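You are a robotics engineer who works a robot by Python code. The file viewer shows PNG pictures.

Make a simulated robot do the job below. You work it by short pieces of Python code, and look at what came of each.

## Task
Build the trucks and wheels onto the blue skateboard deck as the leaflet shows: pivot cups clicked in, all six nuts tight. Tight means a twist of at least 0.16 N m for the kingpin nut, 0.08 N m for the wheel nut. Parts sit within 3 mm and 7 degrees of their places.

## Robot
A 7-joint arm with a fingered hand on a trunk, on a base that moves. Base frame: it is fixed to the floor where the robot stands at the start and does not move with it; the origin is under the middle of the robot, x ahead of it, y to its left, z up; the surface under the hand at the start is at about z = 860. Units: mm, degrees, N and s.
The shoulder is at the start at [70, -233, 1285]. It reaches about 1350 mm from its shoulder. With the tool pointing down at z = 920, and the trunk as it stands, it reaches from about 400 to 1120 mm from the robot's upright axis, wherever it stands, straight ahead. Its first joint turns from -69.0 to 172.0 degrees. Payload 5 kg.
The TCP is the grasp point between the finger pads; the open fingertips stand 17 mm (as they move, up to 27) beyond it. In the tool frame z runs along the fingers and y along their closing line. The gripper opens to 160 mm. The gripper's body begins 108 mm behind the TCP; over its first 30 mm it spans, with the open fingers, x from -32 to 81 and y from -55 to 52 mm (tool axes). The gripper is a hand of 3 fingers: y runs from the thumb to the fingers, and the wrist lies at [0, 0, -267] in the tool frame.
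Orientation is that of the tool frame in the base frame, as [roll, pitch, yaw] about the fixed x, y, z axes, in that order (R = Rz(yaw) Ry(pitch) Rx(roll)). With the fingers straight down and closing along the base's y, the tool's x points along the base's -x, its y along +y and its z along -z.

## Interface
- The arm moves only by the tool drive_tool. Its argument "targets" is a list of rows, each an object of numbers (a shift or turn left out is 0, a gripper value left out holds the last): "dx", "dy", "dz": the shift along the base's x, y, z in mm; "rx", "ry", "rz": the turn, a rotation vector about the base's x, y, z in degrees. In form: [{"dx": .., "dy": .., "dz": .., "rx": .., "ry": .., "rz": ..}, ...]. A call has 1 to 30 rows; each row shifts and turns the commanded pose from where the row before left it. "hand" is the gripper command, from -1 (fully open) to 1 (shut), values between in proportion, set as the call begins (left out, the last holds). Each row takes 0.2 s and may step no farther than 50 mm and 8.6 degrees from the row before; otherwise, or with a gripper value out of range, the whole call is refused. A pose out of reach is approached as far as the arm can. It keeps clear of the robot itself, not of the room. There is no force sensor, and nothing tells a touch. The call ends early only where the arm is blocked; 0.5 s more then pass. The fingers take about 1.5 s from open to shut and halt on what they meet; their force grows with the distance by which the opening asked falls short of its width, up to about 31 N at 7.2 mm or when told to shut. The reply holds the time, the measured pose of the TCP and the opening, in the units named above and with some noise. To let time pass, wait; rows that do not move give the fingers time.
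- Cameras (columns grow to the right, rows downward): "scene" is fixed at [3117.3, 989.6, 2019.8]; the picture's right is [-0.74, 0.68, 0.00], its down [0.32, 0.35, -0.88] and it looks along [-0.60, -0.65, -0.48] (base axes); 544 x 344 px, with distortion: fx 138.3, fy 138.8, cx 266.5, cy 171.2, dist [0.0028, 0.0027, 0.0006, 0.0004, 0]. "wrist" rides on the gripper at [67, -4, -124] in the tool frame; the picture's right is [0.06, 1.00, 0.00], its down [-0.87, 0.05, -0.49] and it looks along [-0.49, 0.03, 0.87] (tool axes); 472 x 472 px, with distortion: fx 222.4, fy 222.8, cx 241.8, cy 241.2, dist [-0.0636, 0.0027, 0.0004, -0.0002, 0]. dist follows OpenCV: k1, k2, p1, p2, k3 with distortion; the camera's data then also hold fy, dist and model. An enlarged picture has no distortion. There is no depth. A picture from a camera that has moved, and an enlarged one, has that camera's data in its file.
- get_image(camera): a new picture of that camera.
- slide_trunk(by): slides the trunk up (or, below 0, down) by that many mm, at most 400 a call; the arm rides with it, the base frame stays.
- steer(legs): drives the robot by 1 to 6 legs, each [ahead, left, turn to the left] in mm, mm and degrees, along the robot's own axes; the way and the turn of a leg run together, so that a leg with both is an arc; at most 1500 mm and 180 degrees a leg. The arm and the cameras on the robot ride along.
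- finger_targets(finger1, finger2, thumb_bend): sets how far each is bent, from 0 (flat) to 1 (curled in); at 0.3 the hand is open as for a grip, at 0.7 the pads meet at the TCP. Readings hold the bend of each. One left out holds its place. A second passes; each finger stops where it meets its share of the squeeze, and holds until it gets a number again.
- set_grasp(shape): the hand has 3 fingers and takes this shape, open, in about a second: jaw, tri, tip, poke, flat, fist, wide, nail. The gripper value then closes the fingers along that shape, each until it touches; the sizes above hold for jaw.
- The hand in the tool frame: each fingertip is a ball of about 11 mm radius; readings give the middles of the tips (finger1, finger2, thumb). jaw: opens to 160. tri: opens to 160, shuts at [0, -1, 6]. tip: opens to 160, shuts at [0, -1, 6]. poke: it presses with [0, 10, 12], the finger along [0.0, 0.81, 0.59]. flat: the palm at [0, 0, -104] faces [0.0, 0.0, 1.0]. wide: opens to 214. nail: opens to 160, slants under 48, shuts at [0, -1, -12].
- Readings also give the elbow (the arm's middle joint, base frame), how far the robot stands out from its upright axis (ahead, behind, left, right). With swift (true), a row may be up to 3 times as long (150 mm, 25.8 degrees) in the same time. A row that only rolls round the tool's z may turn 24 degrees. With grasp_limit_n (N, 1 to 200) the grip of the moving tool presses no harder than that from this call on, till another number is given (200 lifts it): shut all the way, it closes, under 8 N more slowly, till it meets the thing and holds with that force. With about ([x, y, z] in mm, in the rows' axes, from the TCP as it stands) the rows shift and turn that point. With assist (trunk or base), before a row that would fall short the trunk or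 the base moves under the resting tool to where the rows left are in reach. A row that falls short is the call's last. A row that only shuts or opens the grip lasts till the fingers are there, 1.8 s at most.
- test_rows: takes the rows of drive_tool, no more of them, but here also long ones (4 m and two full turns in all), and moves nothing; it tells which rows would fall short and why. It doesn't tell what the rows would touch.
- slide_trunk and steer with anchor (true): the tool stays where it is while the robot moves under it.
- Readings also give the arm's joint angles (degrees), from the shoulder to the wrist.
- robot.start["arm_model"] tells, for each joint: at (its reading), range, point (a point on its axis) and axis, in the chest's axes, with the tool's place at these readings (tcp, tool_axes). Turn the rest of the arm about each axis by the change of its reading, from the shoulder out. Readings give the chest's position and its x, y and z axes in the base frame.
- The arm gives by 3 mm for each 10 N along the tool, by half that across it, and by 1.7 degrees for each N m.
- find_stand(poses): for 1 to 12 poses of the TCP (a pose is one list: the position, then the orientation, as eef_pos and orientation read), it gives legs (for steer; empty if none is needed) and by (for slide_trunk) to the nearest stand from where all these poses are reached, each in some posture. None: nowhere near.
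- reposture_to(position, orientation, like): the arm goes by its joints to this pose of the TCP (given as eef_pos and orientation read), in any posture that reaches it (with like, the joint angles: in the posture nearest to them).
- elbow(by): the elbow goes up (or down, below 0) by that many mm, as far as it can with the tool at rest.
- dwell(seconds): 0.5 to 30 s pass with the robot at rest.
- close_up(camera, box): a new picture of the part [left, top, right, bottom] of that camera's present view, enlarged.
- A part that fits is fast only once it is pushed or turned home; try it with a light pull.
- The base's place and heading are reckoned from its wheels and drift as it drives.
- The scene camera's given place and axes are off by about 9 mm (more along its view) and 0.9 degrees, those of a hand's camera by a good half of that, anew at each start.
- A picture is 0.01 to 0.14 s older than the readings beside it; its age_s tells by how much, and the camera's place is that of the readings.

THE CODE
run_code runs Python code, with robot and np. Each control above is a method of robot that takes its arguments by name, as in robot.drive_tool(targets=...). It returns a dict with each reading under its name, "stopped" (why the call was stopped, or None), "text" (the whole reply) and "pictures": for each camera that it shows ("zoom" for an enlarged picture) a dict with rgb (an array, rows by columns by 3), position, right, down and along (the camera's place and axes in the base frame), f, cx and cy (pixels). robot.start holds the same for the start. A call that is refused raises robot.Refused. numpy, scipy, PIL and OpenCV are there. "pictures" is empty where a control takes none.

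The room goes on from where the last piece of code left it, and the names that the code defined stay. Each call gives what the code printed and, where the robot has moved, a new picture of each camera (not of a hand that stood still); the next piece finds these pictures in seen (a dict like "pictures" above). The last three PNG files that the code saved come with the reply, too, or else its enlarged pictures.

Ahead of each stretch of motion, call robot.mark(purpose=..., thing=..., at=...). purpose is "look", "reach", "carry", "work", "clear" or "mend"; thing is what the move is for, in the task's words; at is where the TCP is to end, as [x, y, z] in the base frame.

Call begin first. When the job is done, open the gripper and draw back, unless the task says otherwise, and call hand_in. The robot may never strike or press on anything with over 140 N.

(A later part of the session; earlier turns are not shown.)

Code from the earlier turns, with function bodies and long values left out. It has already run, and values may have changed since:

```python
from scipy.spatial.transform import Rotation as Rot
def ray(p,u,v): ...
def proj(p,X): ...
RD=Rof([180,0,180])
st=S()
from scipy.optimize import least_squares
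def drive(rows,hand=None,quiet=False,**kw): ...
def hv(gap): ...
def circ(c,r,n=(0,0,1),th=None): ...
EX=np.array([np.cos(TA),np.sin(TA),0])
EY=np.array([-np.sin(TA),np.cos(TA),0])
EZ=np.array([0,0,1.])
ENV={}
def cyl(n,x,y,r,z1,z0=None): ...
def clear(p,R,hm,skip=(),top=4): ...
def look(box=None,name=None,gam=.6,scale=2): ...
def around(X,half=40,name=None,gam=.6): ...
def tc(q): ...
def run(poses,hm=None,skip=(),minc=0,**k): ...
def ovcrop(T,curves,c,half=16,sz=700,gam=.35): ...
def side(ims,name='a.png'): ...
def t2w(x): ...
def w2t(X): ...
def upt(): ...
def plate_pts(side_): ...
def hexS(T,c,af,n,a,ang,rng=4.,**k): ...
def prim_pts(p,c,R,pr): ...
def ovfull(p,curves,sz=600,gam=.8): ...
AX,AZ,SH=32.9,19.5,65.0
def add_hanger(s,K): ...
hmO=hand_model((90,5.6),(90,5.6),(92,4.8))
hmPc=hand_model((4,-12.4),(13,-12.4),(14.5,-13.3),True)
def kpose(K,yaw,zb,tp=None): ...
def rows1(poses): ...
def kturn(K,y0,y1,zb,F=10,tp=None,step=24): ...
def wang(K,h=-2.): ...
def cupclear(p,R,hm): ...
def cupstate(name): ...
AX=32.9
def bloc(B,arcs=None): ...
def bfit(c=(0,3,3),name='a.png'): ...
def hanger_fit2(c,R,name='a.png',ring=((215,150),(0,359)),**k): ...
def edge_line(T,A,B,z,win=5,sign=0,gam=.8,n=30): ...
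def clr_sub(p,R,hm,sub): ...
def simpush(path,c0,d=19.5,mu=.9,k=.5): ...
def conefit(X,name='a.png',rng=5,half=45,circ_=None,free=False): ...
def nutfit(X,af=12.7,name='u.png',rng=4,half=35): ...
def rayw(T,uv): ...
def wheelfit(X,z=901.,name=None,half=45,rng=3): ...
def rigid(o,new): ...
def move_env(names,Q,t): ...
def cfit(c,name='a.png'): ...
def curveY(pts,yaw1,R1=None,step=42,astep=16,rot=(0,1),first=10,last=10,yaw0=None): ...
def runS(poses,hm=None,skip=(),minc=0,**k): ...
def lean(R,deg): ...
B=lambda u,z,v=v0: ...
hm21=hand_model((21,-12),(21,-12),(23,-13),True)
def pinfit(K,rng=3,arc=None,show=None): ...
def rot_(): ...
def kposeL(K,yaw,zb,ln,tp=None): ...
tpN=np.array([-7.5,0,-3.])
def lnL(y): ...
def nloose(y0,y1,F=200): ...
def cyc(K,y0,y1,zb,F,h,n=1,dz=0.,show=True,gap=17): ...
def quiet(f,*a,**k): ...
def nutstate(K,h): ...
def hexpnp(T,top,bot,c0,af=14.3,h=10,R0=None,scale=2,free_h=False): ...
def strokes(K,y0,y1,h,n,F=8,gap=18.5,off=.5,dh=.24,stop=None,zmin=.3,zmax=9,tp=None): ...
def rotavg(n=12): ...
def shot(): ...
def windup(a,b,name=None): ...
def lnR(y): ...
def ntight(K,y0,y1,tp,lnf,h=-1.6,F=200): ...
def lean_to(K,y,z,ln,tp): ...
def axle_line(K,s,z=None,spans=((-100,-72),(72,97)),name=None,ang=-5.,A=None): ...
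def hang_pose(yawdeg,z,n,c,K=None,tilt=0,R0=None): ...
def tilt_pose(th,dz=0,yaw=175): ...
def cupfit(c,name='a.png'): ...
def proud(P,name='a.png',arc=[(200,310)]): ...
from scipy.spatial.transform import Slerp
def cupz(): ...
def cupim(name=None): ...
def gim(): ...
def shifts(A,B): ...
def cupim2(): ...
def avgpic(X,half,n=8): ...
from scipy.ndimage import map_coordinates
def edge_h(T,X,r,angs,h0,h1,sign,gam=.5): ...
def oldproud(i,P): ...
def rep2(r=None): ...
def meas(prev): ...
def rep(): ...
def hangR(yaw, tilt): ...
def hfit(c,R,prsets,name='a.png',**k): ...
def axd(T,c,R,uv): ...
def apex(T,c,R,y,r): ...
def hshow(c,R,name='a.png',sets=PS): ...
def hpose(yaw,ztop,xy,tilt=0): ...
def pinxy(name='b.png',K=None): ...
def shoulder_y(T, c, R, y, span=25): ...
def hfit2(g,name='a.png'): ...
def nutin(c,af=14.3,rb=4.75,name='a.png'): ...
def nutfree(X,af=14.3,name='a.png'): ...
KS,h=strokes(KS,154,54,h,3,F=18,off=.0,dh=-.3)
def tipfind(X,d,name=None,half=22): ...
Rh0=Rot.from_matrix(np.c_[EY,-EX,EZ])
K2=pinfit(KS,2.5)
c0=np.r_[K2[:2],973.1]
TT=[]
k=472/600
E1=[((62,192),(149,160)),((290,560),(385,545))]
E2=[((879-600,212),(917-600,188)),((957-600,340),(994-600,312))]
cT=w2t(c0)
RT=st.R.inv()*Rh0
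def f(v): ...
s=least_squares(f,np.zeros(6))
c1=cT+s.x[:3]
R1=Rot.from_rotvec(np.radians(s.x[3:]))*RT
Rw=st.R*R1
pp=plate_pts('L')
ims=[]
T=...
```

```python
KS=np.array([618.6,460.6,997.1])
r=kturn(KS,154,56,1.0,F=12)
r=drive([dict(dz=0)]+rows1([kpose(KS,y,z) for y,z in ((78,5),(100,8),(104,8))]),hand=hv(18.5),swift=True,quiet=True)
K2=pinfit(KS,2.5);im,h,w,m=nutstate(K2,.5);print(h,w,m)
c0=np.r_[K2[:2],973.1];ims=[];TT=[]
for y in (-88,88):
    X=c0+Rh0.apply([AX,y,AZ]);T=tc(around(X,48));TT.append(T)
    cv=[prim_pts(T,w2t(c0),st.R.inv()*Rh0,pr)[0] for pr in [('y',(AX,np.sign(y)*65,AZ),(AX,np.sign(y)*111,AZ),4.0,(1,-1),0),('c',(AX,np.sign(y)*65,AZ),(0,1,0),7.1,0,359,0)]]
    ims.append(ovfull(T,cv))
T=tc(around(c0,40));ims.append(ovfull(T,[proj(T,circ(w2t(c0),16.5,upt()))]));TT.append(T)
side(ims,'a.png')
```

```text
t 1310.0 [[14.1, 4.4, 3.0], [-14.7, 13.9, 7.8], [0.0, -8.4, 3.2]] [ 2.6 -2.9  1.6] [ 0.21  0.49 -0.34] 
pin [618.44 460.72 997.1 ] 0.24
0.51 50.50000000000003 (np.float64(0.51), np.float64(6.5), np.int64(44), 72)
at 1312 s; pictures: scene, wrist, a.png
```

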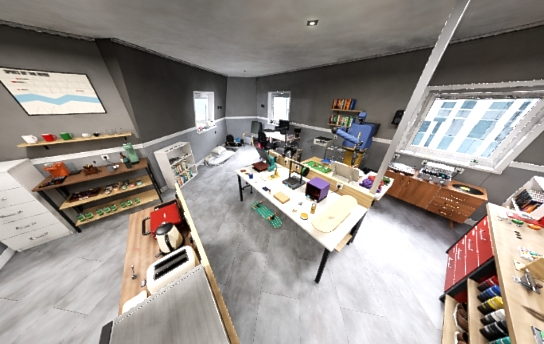

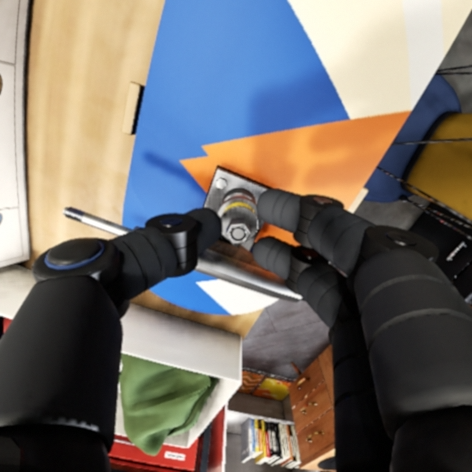

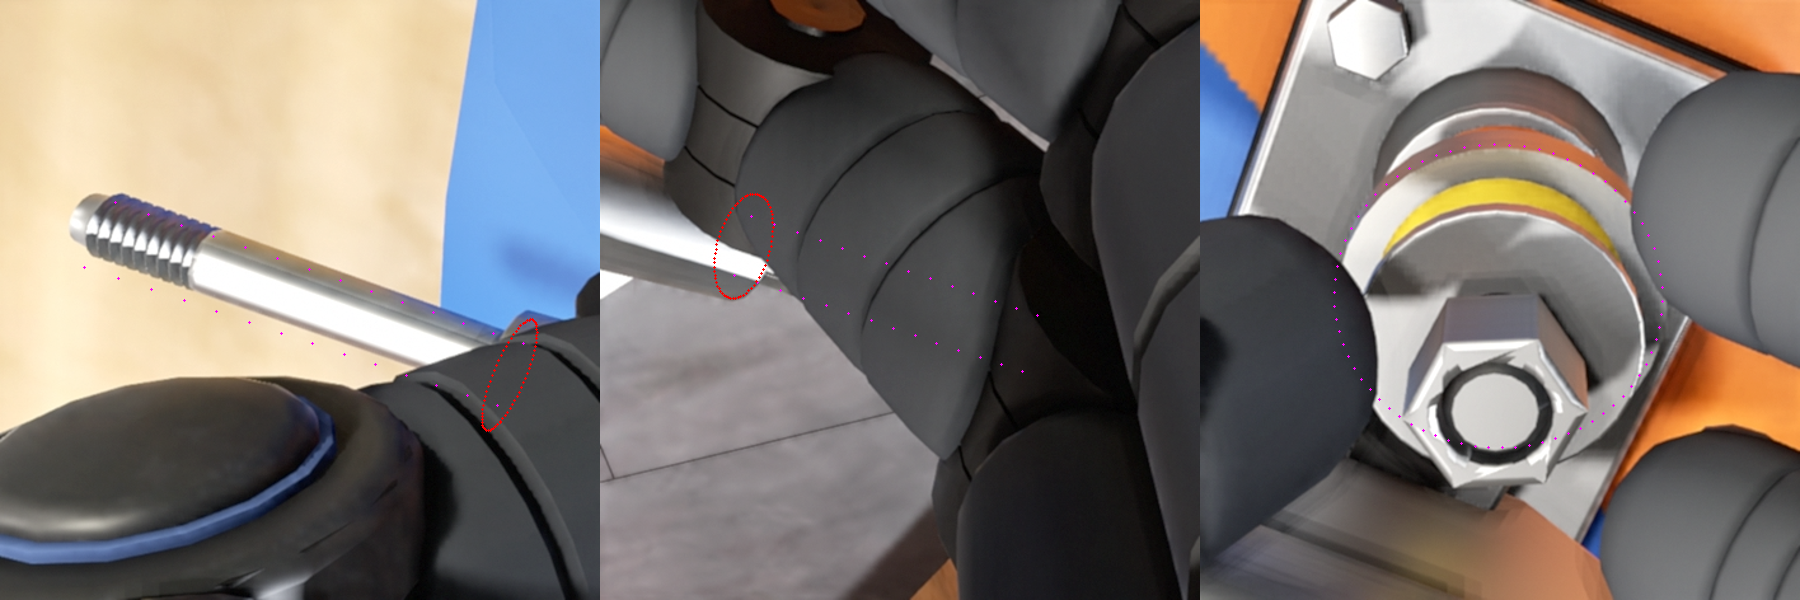

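```python
KS=np.array([618.5,460.7,997.1])
r=drive(rows1([kpose(KS,126,5),kpose(KS,147,1.2)]),swift=True,quiet=True)
KS,h=strokes(KS,147,61,.5,4,F=12,off=-.3,dh=-.2,zmin=-.5)
```

```text
t 1317 tips [4, 14, -10] dz 2.3 rz -0.63 top 0.35 flats 1  [43, 72] [617.8 461.2]
t 1322 tips [2, 14, -13] dz 0.2 rz -0.53 top 0.09 flats 4 d -3 [48, 71] [618.6 461.3]
t 1326 tips [2, 14, -15] dz 0.7 rz -0.32 top -0.07 flats 10 d -6 [46, 72] [618.1 461. ]
t 1330 tips [2, 14, -12] dz -0.1 rz -0.59 top -0.19 flats 49 d 21 [38, 72] [618.3 460.4]
at 1330 s; pictures: scene, wrist, a.png
```

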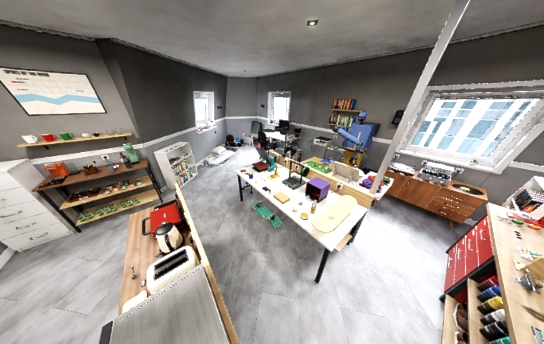

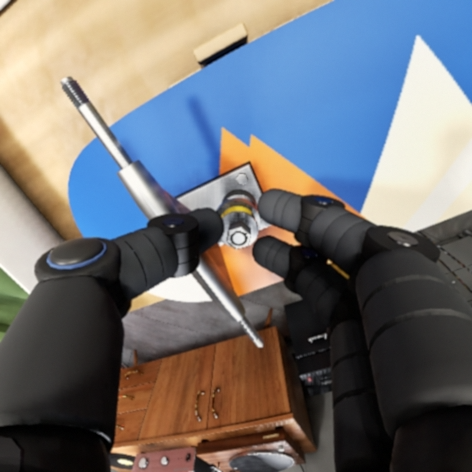

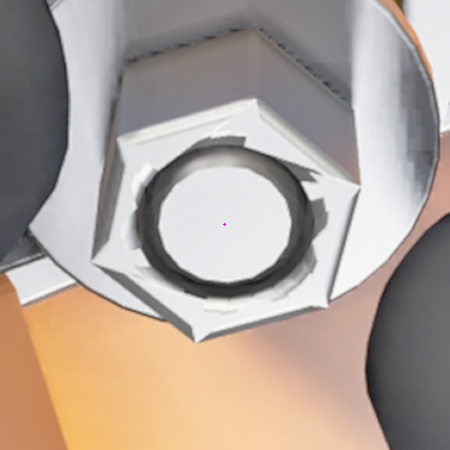

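```python
def axle_off(K,y=-88,s='L',name=None):
    """offset of the axle along EY at that place, taking its height as right"""
    d=EY if s=='L' else -EY;Rh=Rot.from_matrix(np.c_[d,np.cross(EZ,d),EZ]);X=np.r_[K[:2],K[2]-24]+Rh.apply([AX,y,AZ]);T=tc(around(X,50));G=(T['rgb']/255.)**.7;best=[]
    offs=np.arange(-12,12,.1);prof=np.zeros(len(offs))
    for yy in np.linspace(y-9,y+9,9):
        P=np.array([w2t(np.r_[K[:2],K[2]-24]+Rh.apply([AX+o,yy,AZ])) for o in offs]);uv=proj(T,P)
        col=np.array([map_coordinates(G[:,:,k],[uv[:,1],uv[:,0]],order=1,mode='nearest') for k in range(3)]).T
        bg=np.median(np.r_[col[:12],col[-12:]],axis=0);prof+=np.linalg.norm(col-bg,axis=1)
    on=offs[prof>max(.3*np.percentile(prof,90),2.5*np.median(np.r_[prof[:12],prof[-12:]]))];o=(on.min()+on.max())/2
    print('axle offset %.1f (width %.1f) -> %.1f deg'%(o,on.max()-on.min(),np.degrees(o/abs(y))))
    if name: ovfull(T,[proj(T,np.array([w2t(np.r_[K[:2],K[2]-24]+Rh.apply([AX+oo,yy,AZ])) for yy in np.linspace(y-20,y+20,20)])) for oo in (on.min(),on.max())]).save(name)
    return o
axle_off(KS,name='b.png')
KS,h=strokes(KS,145,59,h,4,F=12,off=-.3,dh=-.18,zmin=-.7)
axle_off(KS,name='c.png')
```

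```text
axle offset 6.9 (width 6.2) -> 4.5 deg
t 1334 tips [2, 14, -11] dz 0.5 rz -0.40 top -0.25 flats 7  [47, 72] [618.6 461.1]
t 1339 tips [2, 12, -11] dz 1.3 rz -0.21 top -0.24 flats 4 d 3 [48, 72] [617.1 461.5]
t 1343 tips [2, 15, -13] dz 0.4 rz -0.48 top -0.2 flats 56 d 8 [43, 72] [617.6 461.6]
t 1347 tips [3, 13, -11] dz -0.1 rz -0.25 top -0.43 flats 3 d -7 [43, 71] [617.3 461.3]
axle offset 6.1 (width 9.5) -> 4.0 deg
at 1347 s; pictures: scene, wrist, b.png, a.png, c.png
```

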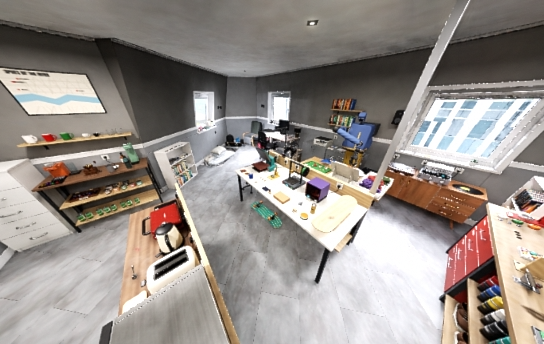

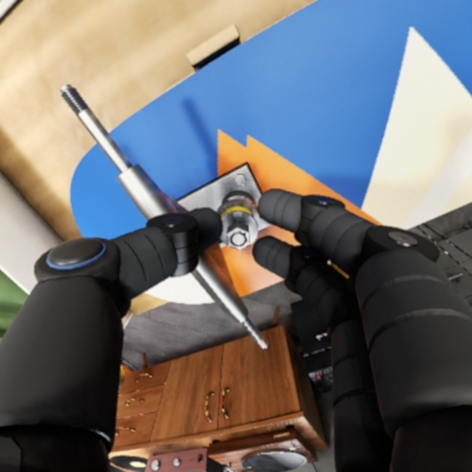

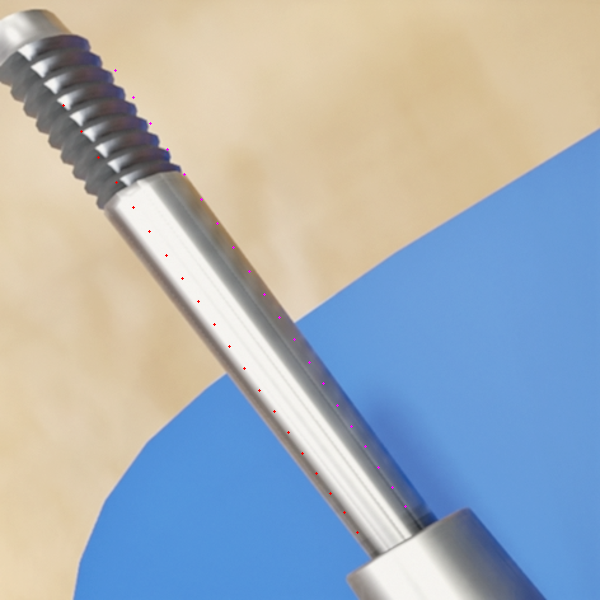

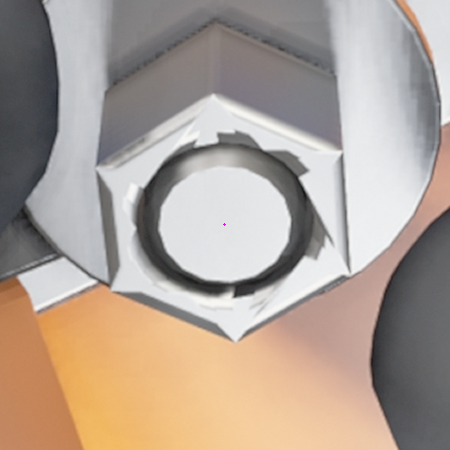

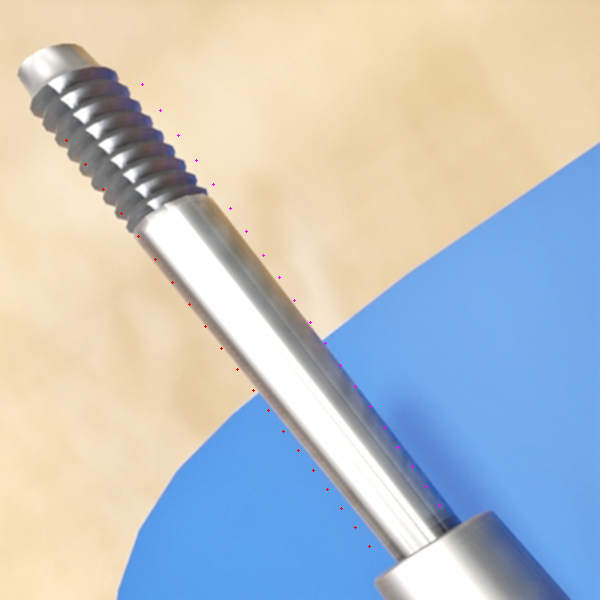

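```python
for i in range(147,200):
    p,R,r=st.log[i]
    if np.linalg.norm(p[:2]-KS[:2])<30: print(i,r['clock'],p,np.round((R*RD.inv()).as_euler('xyz',degrees=True),1),r['shape'],r['finger_gap'],np.array(r['fingertips'])[:,1])
KS=np.array([617.6,461.4,997.1])
for n in ('hbodyL','hmidL','haxleL','hringL'): ENV.pop(n)
add_hanger('L',KS);cyl('stackL',*KS[:2],13.5,985.4,940);cyl('kingL',*KS[:2],4.8,997.1,940)
o=ENV['hbodyL'];ENV['hbodyL']=(o[0],o[1],o[2],8.9)
for y in (150,140,130,120,110,100,90,80,70,60):
    P=kposeL(KS,y,-6.3,lnL(y),tpN);print(y,round(lnL(y),1),P[0],clear(*P,hm21,('kingL',),2),clear(*P,hmPc,('kingL',),2))
```

```text
147 321.2 [ 630.61  454.81 1003.8 ] [  0.   0. 157.] jaw 17.0 [ 18.9  19.4 -18.2]
148 322.4 [ 627.45  451.57 1032.6 ] [  0.   0. 122.] jaw 16.6 [ 18.9  19.4 -21. ]
149 325.7 [ 625.23  450.8  1008.6 ] [  0.   0. 104.] nail 25.1 [ 20.5  20.4 -28.1]
150 327.3 [625.21 450.32 988.6 ] [  0.   0. 104.] nail 19.0 [ 20.   20.1 -22.1]
151 328.4 [625.21 450.32 988.6 ] [  0.   0. 104.] nail 5.3 [  9.5  13.4 -15.4]
152 329.8 [620.47 450.7  988.6 ] [ 0.  0. 67.] nail 2.0 [  3.9  15.5 -14.5]
153 331.9 [627.7  451.46 988.6 ] [  0.   0. 125.] nail 16.7 [ 17.8  19.2 -21.3]
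154 335.8 [625.34 450.36 988.6 ] [  0.   0. 105.] nail 0.3 [ -1.7  14.4 -12.8]
155 336.8 [620.83 450.55 988.6 ] [ 0.  0. 70.] nail 0.3 [ -1.   14.4 -12.7]
156 338.3 [620.83 450.55 988.6 ] [ 0.  0. 70.] nail 17.9 [ 19.4  20.  -20.8]
157 339.4 [627.59 451.38 988.6 ] [  0.   0. 124.] nail 20.7 [ 20.7  20.9 -22.9]
158 345.1 [620.83 450.55 988.6 ] [ 0.  0. 70.] nail 2.9 [  4.9  14.4 -15. ]
159 346.4 [620.83 450.55 988.6 ] [ 0.  0. 70.] nail 19.8 [ 20.4  21.3 -23. ]
160 350.6 [623.79 450.11 997.6 ] [ 0.  0. 93.] nail 21.4 [ 20.8  21.3 -23. ]
161 351.9 [627.59 451.38 997.6 ] [  0.   0. 124.] nail 21.4 [ 20.8  21.3 -23. ]
162 352.8 [627.59 451.38 987.6 ] [  0.   0. 124.] nail 21.4 [ 20.8  21.3 -23. ]
163 354.6 [627.59 451.38 987.6 ] [  0.   0. 124.] nail 3.5 [  5.3  13.6 -15.4]
164 355.7 [625.21 450.32 987.6 ] [  0.   0. 104.] nail 0.0 [ -1.9  15.2 -13.9]
165 356.7 [622.88 450.12 987.6 ] [ 0.  0. 86.] nail 0.0 [ -1.9  15.2 -13.9]
166 357.8 [620.59 450.65 987.9 ] [ 0.  0. 68.] nail 0.0 [ -5.   12.2 -11.2]
167 359.6 [620.59 450.65 987.9 ] [ 0.  0. 68.] nail 25.2 [ 19.9  27.1 -22.8]
168 361.8 [627.59 451.38 988.6 ] [  0.   0. 124.] nail 21.4 [ 19.9  20.4 -22. ]
169 368.2 [621.71 450.29 988.6 ] [ 0.  0. 77.] nail 0.0 [ -1.7  14.9 -12.9]
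170 369.8 [621.71 450.29 988.6 ] [ 0.  0. 77.] nail 21.0 [ 19.4  21.5 -22.7]
171 372.0 [628.02 451.69 988.6 ] [  0.   0. 128.] nail 21.5 [ 20.6  21.5 -22.7]
172 376.5 [620.83 450.55 988.6 ] [ 0.  0. 70.] nail 0.1 [ -1.5  14.9 -14.2]
173 378.0 [620.83 450.55 988.6 ] [ 0.  0. 70.] nail 21.4 [ 20.7  21.2 -23.3]
174 379.9 [627.15 451.1  997.6 ] [  0.   0. 120.] nail 21.4 [ 20.7  21.2 -23.3]
175 380.5 [627.15 451.1  993.6 ] [  0.   0. 120.] nail 21.4 [ 20.7  21.2 -23.3]
176 381.1 [627.15 451.1  991.1 ] [  0.   0. 120.] nail 21.4 [ 20.7  21.2 -23.3]
177 381.7 [627.15 451.1  988.6 ] [  0.   0. 120.] nail 21.4 [ 20.7  21.2 -23.3]
178 383.3 [626.92 450.98 987.6 ] [  0.   0. 118.] nail 0.2 [ -1.3  15.3 -13.6]
179 384.0 [626.21 450.65 987.6 ] [  0.   0. 112.] nail 0.2 [ -0.8  16.3 -13.8]
180 384.7 [625.47 450.39 987.6 ] [  0.   0. 106.] nail 0.2 [ -0.8  15.4 -13.8]
181 385.3 [624.7  450.21 987.6 ] [  0.   0. 100.] nail 0.2 [ -0.8  15.9 -13.8]
182 385.9 [623.92 450.12 987.6 ] [ 0.  0. 94.] nail 0.2 [ -0.8  15.9 -13.8]
183 386.4 [623.14 450.1  987.6 ] [ 0.  0. 88.] nail 0.2 [ -0.8  15.9 -13.8]
184 387.1 [622.36 450.17 987.6 ] [ 0.  0. 82.] nail 0.2 [ -0.8  15.9 -13.8]
185 388.5 [622.36 450.17 987.6 ] [ 0.  0. 82.] nail 23.8 [ 22.1  23.  -24.1]
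186 390.1 [ 622.36  450.17 1032.6 ] [ 0.  0. 82.] nail 23.8 [ 22.1  23.  -24.1]
150 -11.5 [624.39 458.17 987.86] [(0.2, 'hbodyL', 'th2'), (1.1, 'hmidL', 'th2')] [(1.4, 'stackL', 'f22'), (2.1, 'hbodyL', 'th2')]
140 -9.3 [623.66 456.95 987.84] [(0.9, 'hbodyL', 'th2'), (1.8, 'hmidL', 'th2')] [(1.9, 'stackL', 'f22'), (2.2, 'hbodyL', 'th1')]
130 -6.4 [622.68 455.87 987.82] [(1.7, 'hbodyL', 'th2'), (2.5, 'hmidL', 'th2')] [(2.2, 'hbodyL', 'th1'), (2.5, 'stackL', 'f22')]
120 -2.8 [621.47 454.98 987.8 ] [(2.5, 'hmidL', 'th1'), (3.8, 'hbodyL', 'th2')] [(3.3, 'stackL', 'f22'), (3.7, 'hmidL', 'th1')]
110 -0.4 [620.18 454.36 987.8 ] [(5.6, 'hmidL', 'th1'), (5.8, 'stackL', 'f22')] [(3.8, 'stackL', 'f22'), (7.3, 'hmidL', 'th1')]
100 -0.0 [618.9  454.01 987.8 ] [(5.9, 'stackL', 'f22'), (12.0, 'hbodyL', 'f22')] [(3.9, 'stackL', 'f22'), (10.1, 'hbodyL', 'f22')]
90 -0.0 [617.6 453.9 987.8] [(5.9, 'stackL', 'f22'), (8.3, 'hbodyL', 'f22')] [(3.9, 'stackL', 'f22'), (7.7, 'hbodyL', 'f22')]
80 -0.0 [616.3  454.01 987.8 ] [(4.8, 'hbodyL', 'f22'), (5.7, 'hmidL', 'f22')] [(3.9, 'stackL', 'f22'), (5.5, 'hbodyL', 'f22')]
70 -0.0 [615.03 454.35 987.8 ] [(0.5, 'hbodyL', 'f22'), (0.9, 'hmidL', 'f21')] [(1.5, 'hmidL', 'f21'), (1.6, 'hbodyL', 'f21')]
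60 -0.0 [613.85 454.9  987.8 ] [(-3.5, 'hbodyL', 'f22'), (-2.7, 'hmidL', 'f21')] [(-2.9, 'hbodyL', 'f21'), (-2.2, 'hmidL', 'f21')]
at 1347 s; pictures: none, as the robot has not moved
```

```python
robot.mark(purpose='work',thing='kingpin nut',at=kposeL(KS,130,-6.3,lnL(130),tpN)[0].tolist())
P1=kposeL(KS,130,36,lnL(130),tpN);sl=Slerp([0,1],Rot.concatenate([st.R,P1[1]]));p0=st.p.copy()
r=run([(p0+(P1[0]-p0)*[u*u,u*u,u],sl(u*u)) for u in (.3,.65,.9,1)])
print(clear(st.p,st.R,hmO))
r=robot.set_grasp(shape='nail');st.last=r
r=run([kposeL(KS,130,z,lnL(130),tpN) for z in (35.5,34.5,33,31,28.5,26,23,20,17)],hand=hv(21),grasp_limit_n=30);print(r['fingertips'])
if r['fingertips'][2][1]<-24.5: r=run([kposeL(KS,130,z,lnL(130),tpN) for z in (15,13.5,12)]);print(r['fingertips'])
K2=pinfit(KS,2.5);im,w=wang(K2,-.45);axle_off(K2,name='c.png');side([im],'a.png')
```

```text
t 1348.6 cmd [ 622.68  455.87 1030.12] meas-cmd [1.5  0.4  0.41] rot [-0.28  0.22 -0.04] gap 18.7 q [103, 2, -108, 106, -67, 2, -27] 
[(33.3, 'hmidL', 'th2'), (35.8, 'haxleL', 'th2'), (45.1, 'hbodyL', 'th2'), (67.0, 'deck', 'f12')]
t 1354.1 cmd [ 622.68  455.87 1011.12] meas-cmd [ 0.69 -1.34  0.64] rot [-0.35  0.37 -0.05] gap 20.2 q [102, 2, -109, 106, -66, 1, -27] 
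[[14.4, 21.0, -12.4], [-15.1, 21.2, -12.1], [0.5, -22.7, -12.9]]
pin [618.23 462.1  997.1 ] 0.29
yaw 130  flats in room 2.7 (np.float64(-0.39), np.float64(52.7), np.int64(37), 61) [[14.4, 21.0, -12.4], [-15.1, 21.2, -12.1], [0.5, -22.7, -12.9]]
axle offset 3.6 (width 9.7) -> 2.4 deg
at 1354 s; pictures: scene, wrist, c.png, a.png
```

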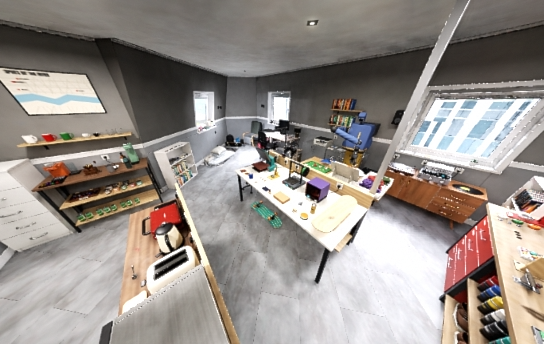

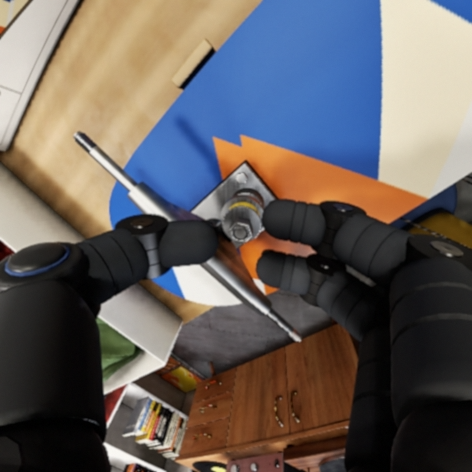

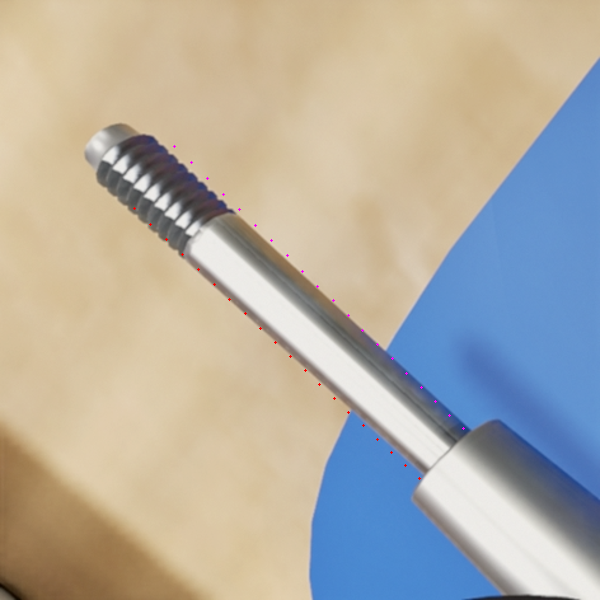

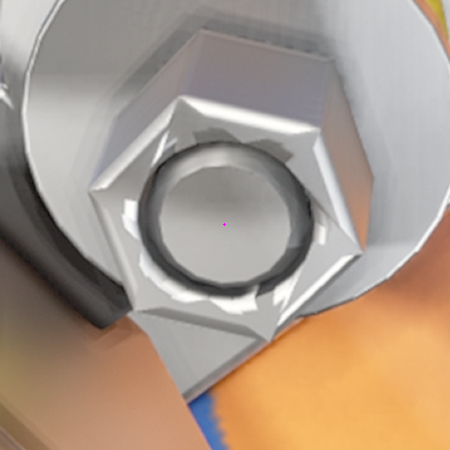

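```python
KS=np.array([618.0,461.8,997.1])
def nstroke(K,y0,y1,h,F=20,z=-6.3,back=None):
    ys=np.linspace(y0,y1,int(np.ceil(abs(y1-y0)/15))+1)[1:]
    r=drive([dict(dz=0)]+rows1([kposeL(K,y,z,lnL(y),tpN) for y in ys]),hand=1,grasp_limit_n=F,swift=True,quiet=True);look()
    tips=np.round(np.array(r['fingertips'])[:,1]).astype(int).tolist();rz=rot_()[2];dz=(st.m-st.p)[2];im0,h0,w0,m0=nutstate(K,h)
    yb=y0 if back is None else back;ys=np.linspace(y1,yb,int(np.ceil(abs(y1-yb)/20))+1)[1:]
    drive([dict(dz=0)]+rows1([kposeL(K,y,z+(2.5 if i<len(ys)-1 else 0),lnL(y),tpN) for i,y in enumerate(ys)]),hand=hv(21),swift=True,quiet=True);look()
    K2=quiet(pinfit,K,2.5);im,h2,w,m=nutstate(K2,h-.17)
    print('t %.0f'%st.last['clock'],tips,'dz %.1f rz %.2f'%(dz,rz),'rel end %.0f'%m0[1],'| top',h2,'flats %.0f rel %.0f'%(w,m[1]),[int(x) for x in m[2:]],np.round(K2[:2],1))
    return (K+.6*(K2-K) if np.linalg.norm(K2-K)<3 else K),h2,w,[im0,im]
r=run([kposeL(KS,130,z,lnL(130),tpN) for z in (10,3,-2.5,-5.3,-6.3)],hm21,skip=('kingL',),minc=0)
h=-.4
for i in range(2): KS,h,w,ims=nstroke(KS,130,70,h)
side(ims,'a.png');axle_off(KS)
```

```text
clear [(1.5, 'hbodyL', 'th2', 4), (2.3, 'hmidL', 'th2', 4), (4.1, 'stackL', 'f22', 4)] 5
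t 1355.5 cmd [623.08 456.27 987.82] meas-cmd [ 2.34 -1.12  0.64] rot [-0.27  0.41  0.01] gap 20.2 q [100, 2, -110, 105, -66, -1, -28] 
t 1360 [1, 16, -13] dz 0.4 rz -0.48 rel end 12 | top -0.64 flats 21 rel 11 [31, 59] [617.6 462.3]
t 1364 [2, 15, -13] dz 2.1 rz -0.34 rel end 22 | top -0.74 flats 30 rel 20 [29, 62] [618.3 461.2]
axle offset 2.9 (width 9.9) -> 1.9 deg
at 1364 s; pictures: scene, wrist, a.png
```

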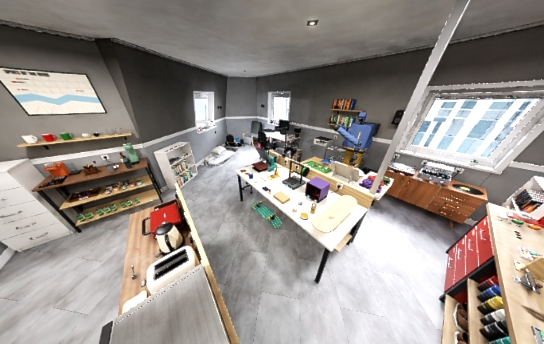

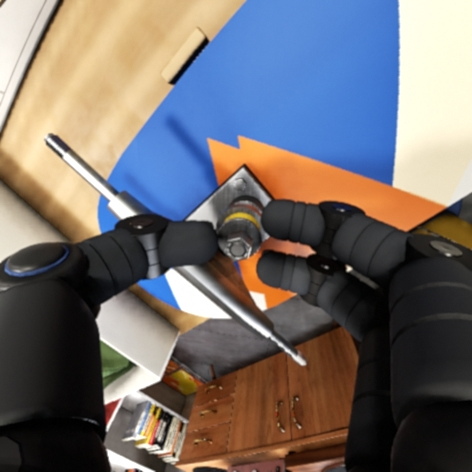

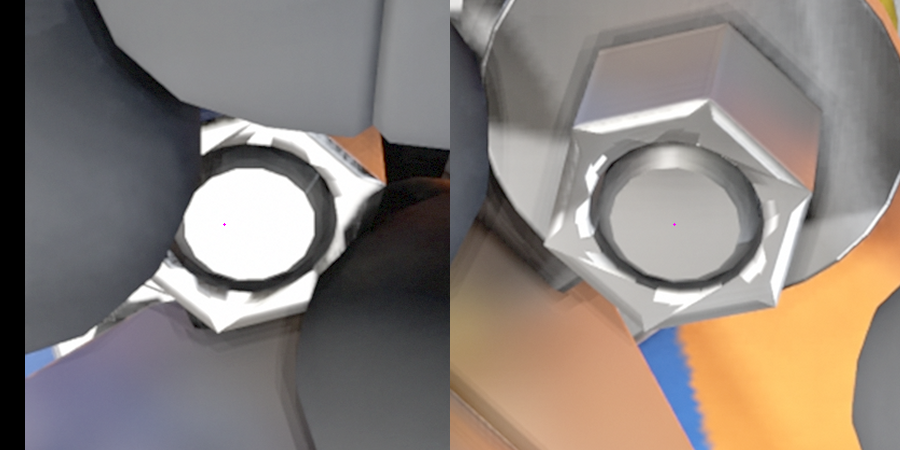

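```python
KS,h,w,ims=nstroke(KS,130,68,h,back=136)
for i in range(3): KS,h,w,ims=nstroke(KS,136,68,h)
side(ims,'a.png');axle_off(KS)
```

```text
t 1369 [0, 15, -13] dz 1.7 rz -0.35 rel end 27 | top -0.85 flats 34 rel 18 [32, 48] [617.6 462.2]
t 1373 [1, 15, -14] dz 0.3 rz -0.38 rel end 30 | top -0.93 flats 37 rel 21 [16, 52] [617.7 462.6]
t 1378 [5, 15, -14] dz 0.8 rz -0.38 rel end 29 | top -1.09 flats 36 rel 20 [33, 42] [617.3 462.4]
t 1382 [5, 15, -15] dz 0.9 rz -0.08 rel end 28 | top -1.35 flats 38 rel 22 [19, 41] [617.5 462.9]
axle offset 1.3 (width 9.8) -> 0.8 deg
at 1383 s; pictures: scene, wrist, a.png
```

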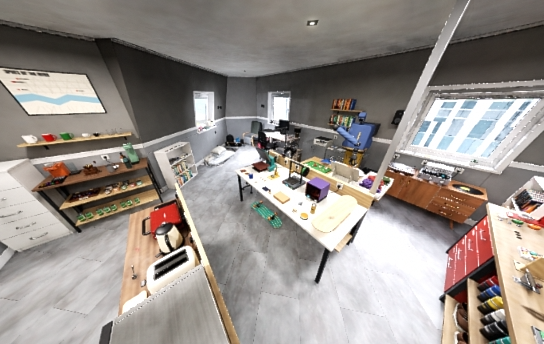

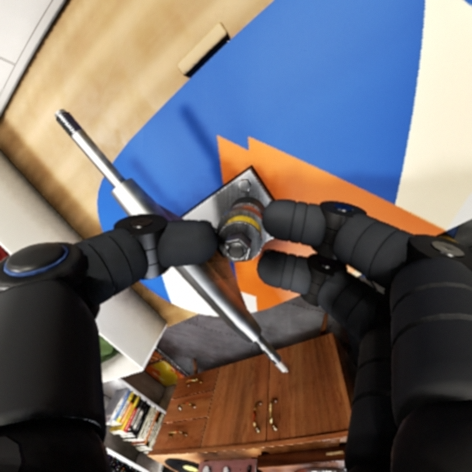

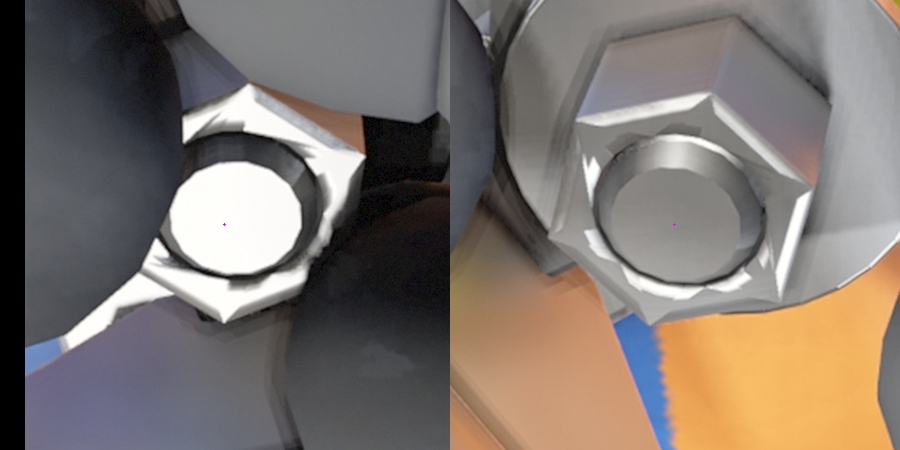

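```python
for i in range(3):
    w0=w;KS,h,w,ims=nstroke(KS,136,68,h,F=24)
    if abs((w-w0+30)%60-30)>7: break
side(ims,'a.png');axle_off(KS)
```

```text
t 1387 [1, 15, -13] dz 1.3 rz -0.18 rel end 58 | top -1.55 flats 36 rel 20 [26, 44] [616.7 463. ]
t 1392 [1, 14, -13] dz 1.4 rz -0.44 rel end 27 | top -1.55 flats 34 rel 18 [26, 40] [617.6 462.4]
t 1397 [-1, 16, -13] dz 1.5 rz -0.33 rel end 28 | top -1.79 flats 36 rel 20 [28, 51] [617.6 462.5]
axle offset -0.6 (width 9.7) -> -0.4 deg
at 1397 s; pictures: scene, wrist, a.png
```

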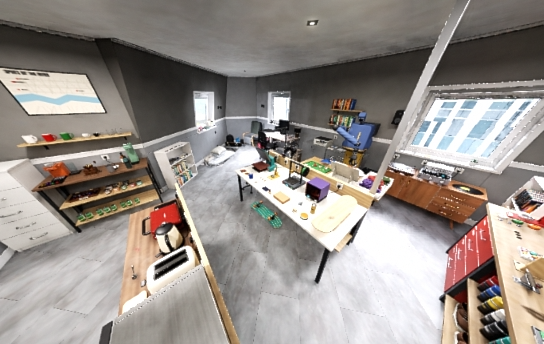

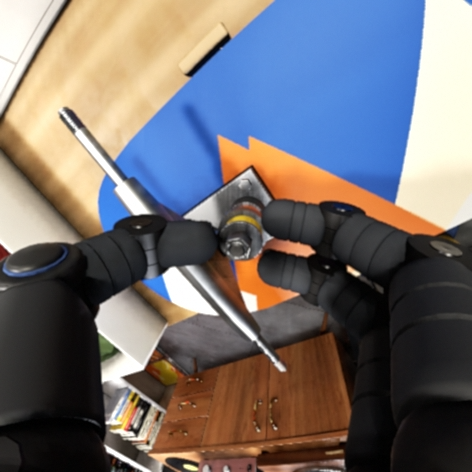

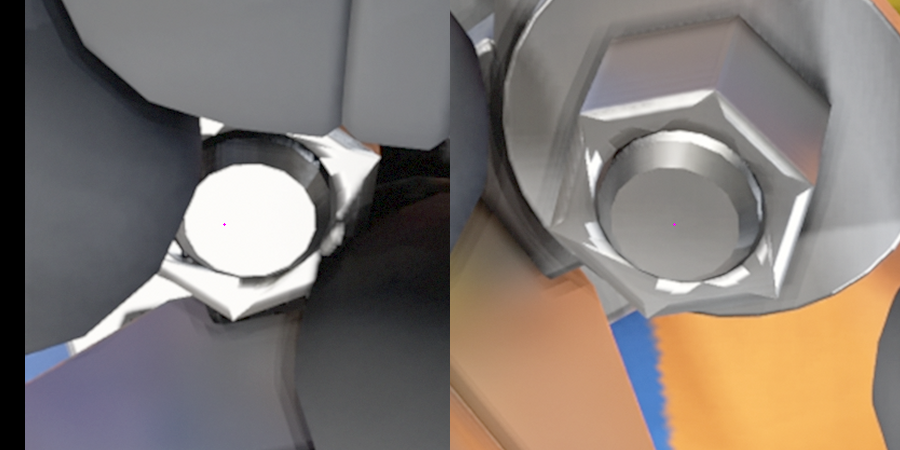

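```python
w=ntight(KS,136,70,tpN,lnL,h=-1.9);axle_off(KS,y=88) if False else None
```

```text
  closed [[14.9, -0.8, -16.4], [-13.9, 14.5, -9.0], [-1.0, -13.6, -13.2]]
yaw 70  flats in room 42.4 (np.float64(-1.6), np.float64(32.4), np.int64(36), 70) [[15.3, 19.6, -11.7], [-15.4, 20.7, -11.1], [0.1, -22.7, -13.2]]
  wind-up (array([0.32, 0.11, 0.34]), array([ 0.8, -0.7,  1.8]), 149, 0.28) by readings [0.09 0.04 0.11] t 1401.3
at 1401 s; pictures: scene, wrist, a.png
```

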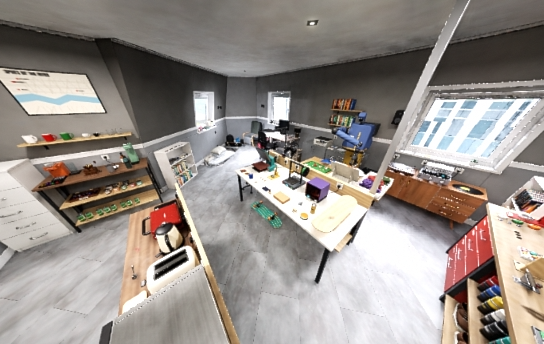

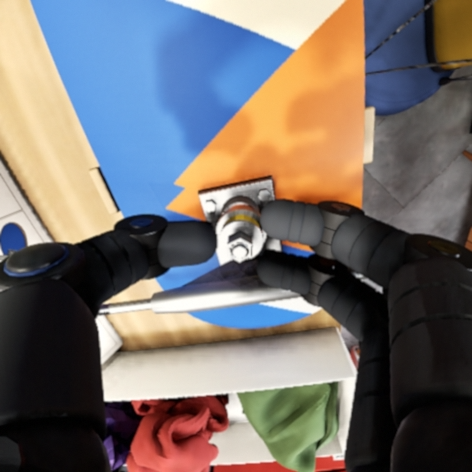

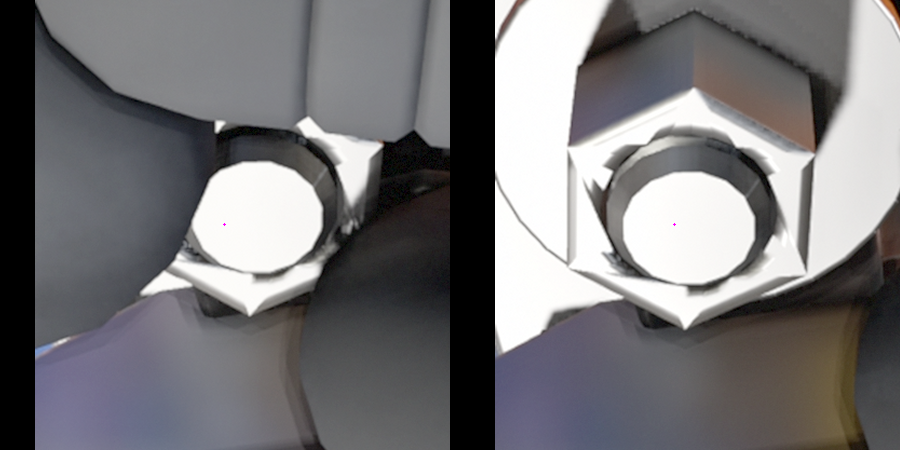

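```python
K2=pinfit(KS,2.5);KS=np.array([617.1,462.7,997.1])
w=ntight(KS,121,70,tpN,lnL,h=-2.0)
```

```text
pin [616.79 463.04 997.1 ] 0.27
yaw 121  flats in room 41.5 (np.float64(-1.73), np.float64(40.5), np.int64(26), 57) [[15.2, 21.5, -12.0], [-15.4, 20.7, -11.1], [0.1, -22.7, -13.2]]
  closed [[14.4, -0.7, -16.0], [-14.8, 15.0, -9.0], [-0.2, -13.6, -13.1]]
yaw 70  flats in room 41.7 (np.float64(-1.6), np.float64(31.7), np.int64(33), 69) [[16.0, 19.5, -12.3], [-15.0, 20.3, -10.5], [0.0, -22.8, -12.6]]
  wind-up (array([ 0.16,  0.  , -0.08]), array([1.7, 0.2, 1.6]), 144, 0.25) by readings [0.07 0.08 0.08] t 1406.6
at 1407 s; pictures: scene, wrist, a.png
```

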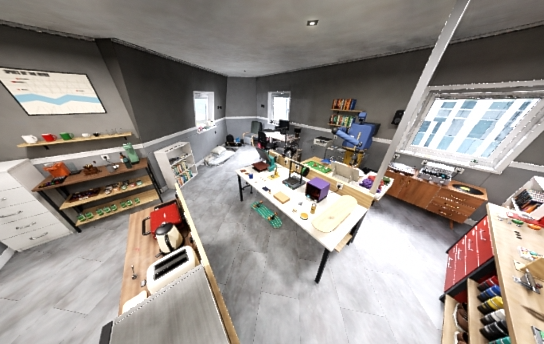

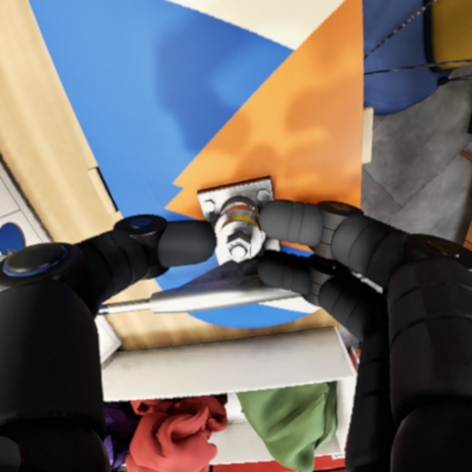

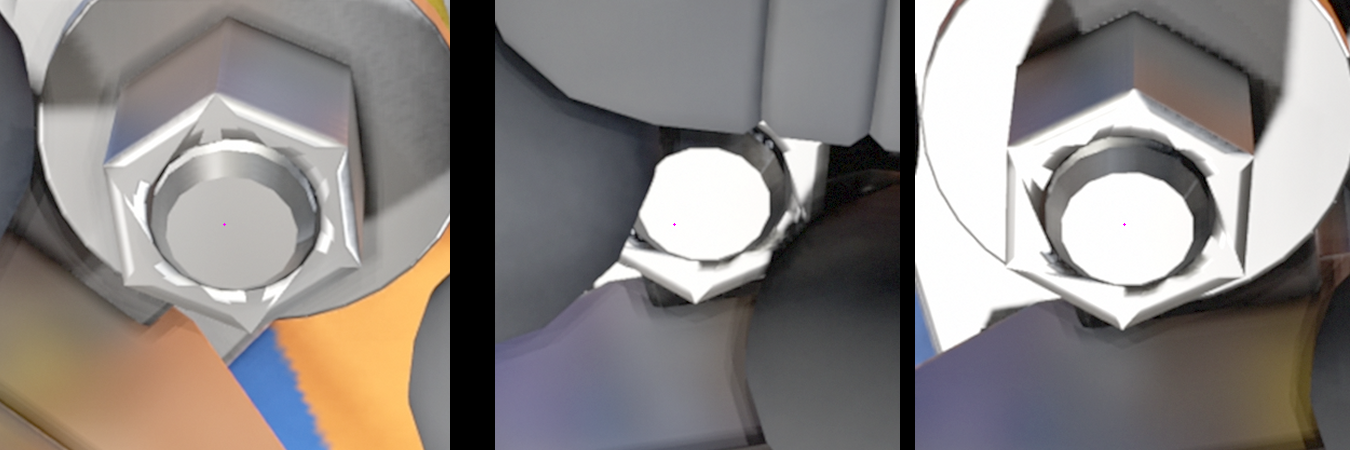

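```python
import inspect
im,w=wang(KS,-1.8)
p=robot.get_image(camera='wrist')['pictures']['wrist']
from PIL import Image
Image.fromarray(p['rgb']).resize((944,944)).save('w.png')
side([im],'n.png') if 'name' in inspect.getsource(side) else side([im])
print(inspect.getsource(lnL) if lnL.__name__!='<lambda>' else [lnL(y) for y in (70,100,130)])
print(st.last['text'])
```

```text
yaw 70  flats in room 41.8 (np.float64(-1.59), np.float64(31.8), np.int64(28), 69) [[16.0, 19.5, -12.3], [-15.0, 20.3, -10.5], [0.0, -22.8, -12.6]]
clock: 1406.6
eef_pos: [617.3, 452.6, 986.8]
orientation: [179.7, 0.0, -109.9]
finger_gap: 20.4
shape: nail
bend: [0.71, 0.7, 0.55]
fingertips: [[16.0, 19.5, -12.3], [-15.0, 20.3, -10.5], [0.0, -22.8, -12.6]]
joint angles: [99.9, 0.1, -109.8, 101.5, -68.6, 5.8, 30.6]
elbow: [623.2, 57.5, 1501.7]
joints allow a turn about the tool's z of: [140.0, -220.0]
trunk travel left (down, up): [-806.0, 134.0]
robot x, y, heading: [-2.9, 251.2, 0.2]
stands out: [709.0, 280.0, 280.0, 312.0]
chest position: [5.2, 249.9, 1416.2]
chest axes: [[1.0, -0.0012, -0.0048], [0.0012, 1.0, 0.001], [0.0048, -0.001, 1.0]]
at 1407 s; pictures: w.png, n.png
```

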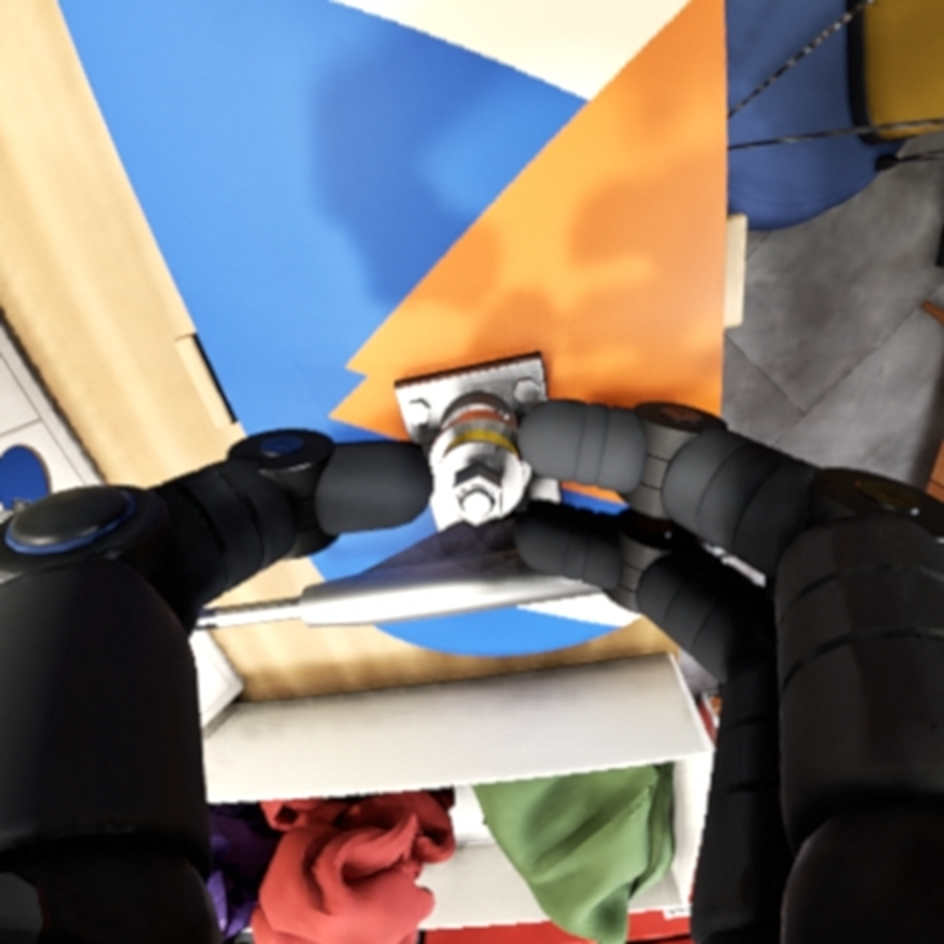

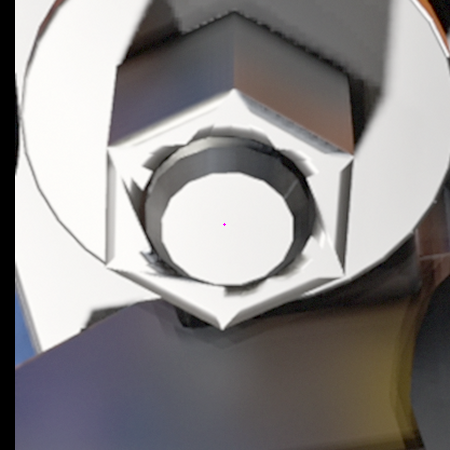

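```python
robot.mark(purpose='work',thing='kingpin nut',at=[614,456,988])
w=ntight(KS,121,95,tpN,lnL,h=-1.7)
```

```text
yaw 121  flats in room 41.7 (np.float64(-1.68), np.float64(40.7), np.int64(28), 51) [[15.3, 20.8, -11.8], [-15.0, 20.3, -10.5], [0.0, -22.8, -12.6]]
  closed [[14.9, -1.3, -17.3], [-14.1, 14.8, -10.2], [-0.8, -13.3, -12.6]]
yaw 95  flats in room 41.4 (np.float64(-1.83), np.float64(6.4), np.int64(47), 70) [[14.6, 19.5, -11.2], [-15.0, 22.1, -11.7], [0.3, -22.5, -13.3]]
  wind-up (array([ 0.13, -0.18,  0.27]), array([1.3, 2.5, 1.1]), 166, 0.31) by readings [ 0.19  0.16 -0.07] t 1411.4
at 1411 s; pictures: scene, wrist, a.png
```

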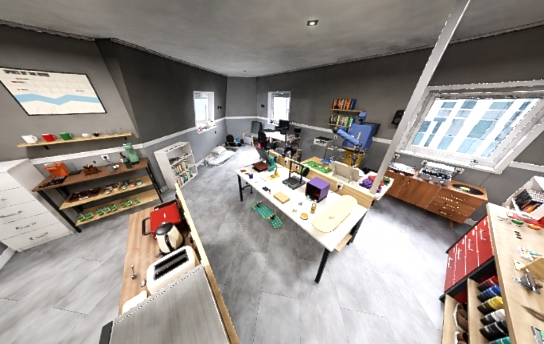

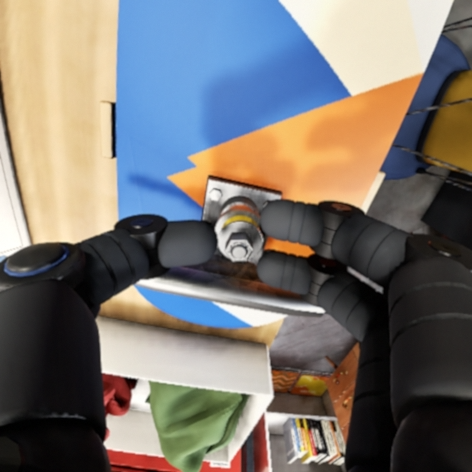

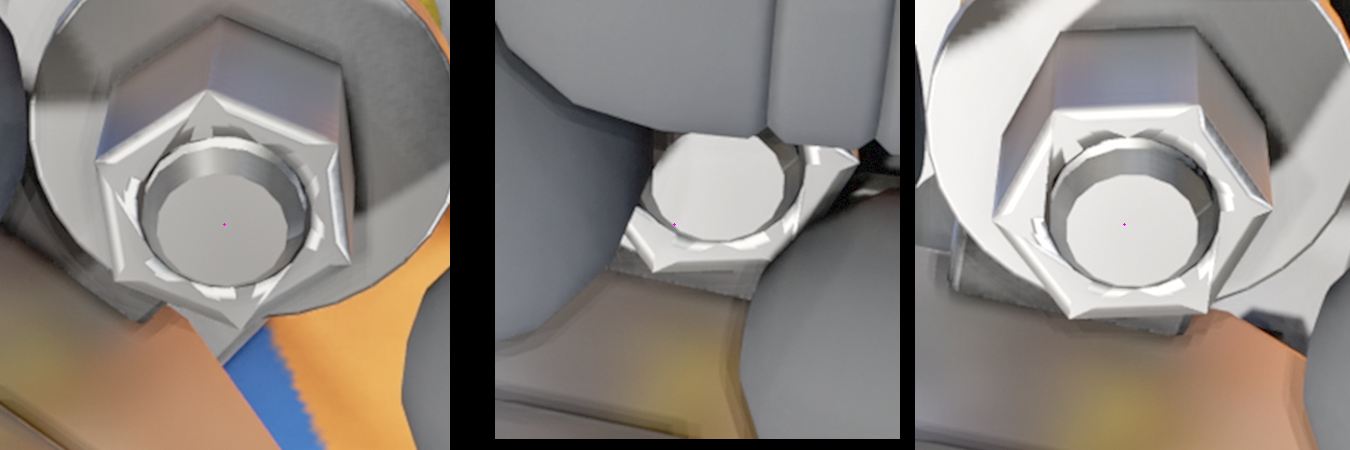

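```python
KS2=pinfit(KS,2.5)
print(KS2)
w=ntight(KS+0.5*(KS2-KS),130,110,tpN,lnL,h=-1.7)
```

```text
pin [616.63 463.06 997.1 ] 0.28
[616.63 463.06 997.1 ]
yaw 130  flats in room 41.5 (np.float64(-1.82), np.float64(31.5), np.int64(24), 58) [[14.6, 19.5, -11.2], [-14.8, 21.0, -10.7], [0.3, -22.5, -13.3]]
  closed [[15.0, 1.2, -16.2], [-14.7, 14.9, -10.2], [-0.4, -14.0, -13.5]]
yaw 110  flats in room 41.0 (np.float64(-1.94), np.float64(51.0), np.int64(46), 64) [[15.1, 21.0, -11.9], [-14.6, 21.5, -11.4], [0.0, -23.2, -13.1]]
  wind-up (array([ 0.11, -0.  , -0.09]), array([1. , 1.8, 0.8]), 137, 0.15) by readings [ 0.17  0.08 -0.09] t 1416.2
at 1416 s; pictures: scene, wrist, a.png
```

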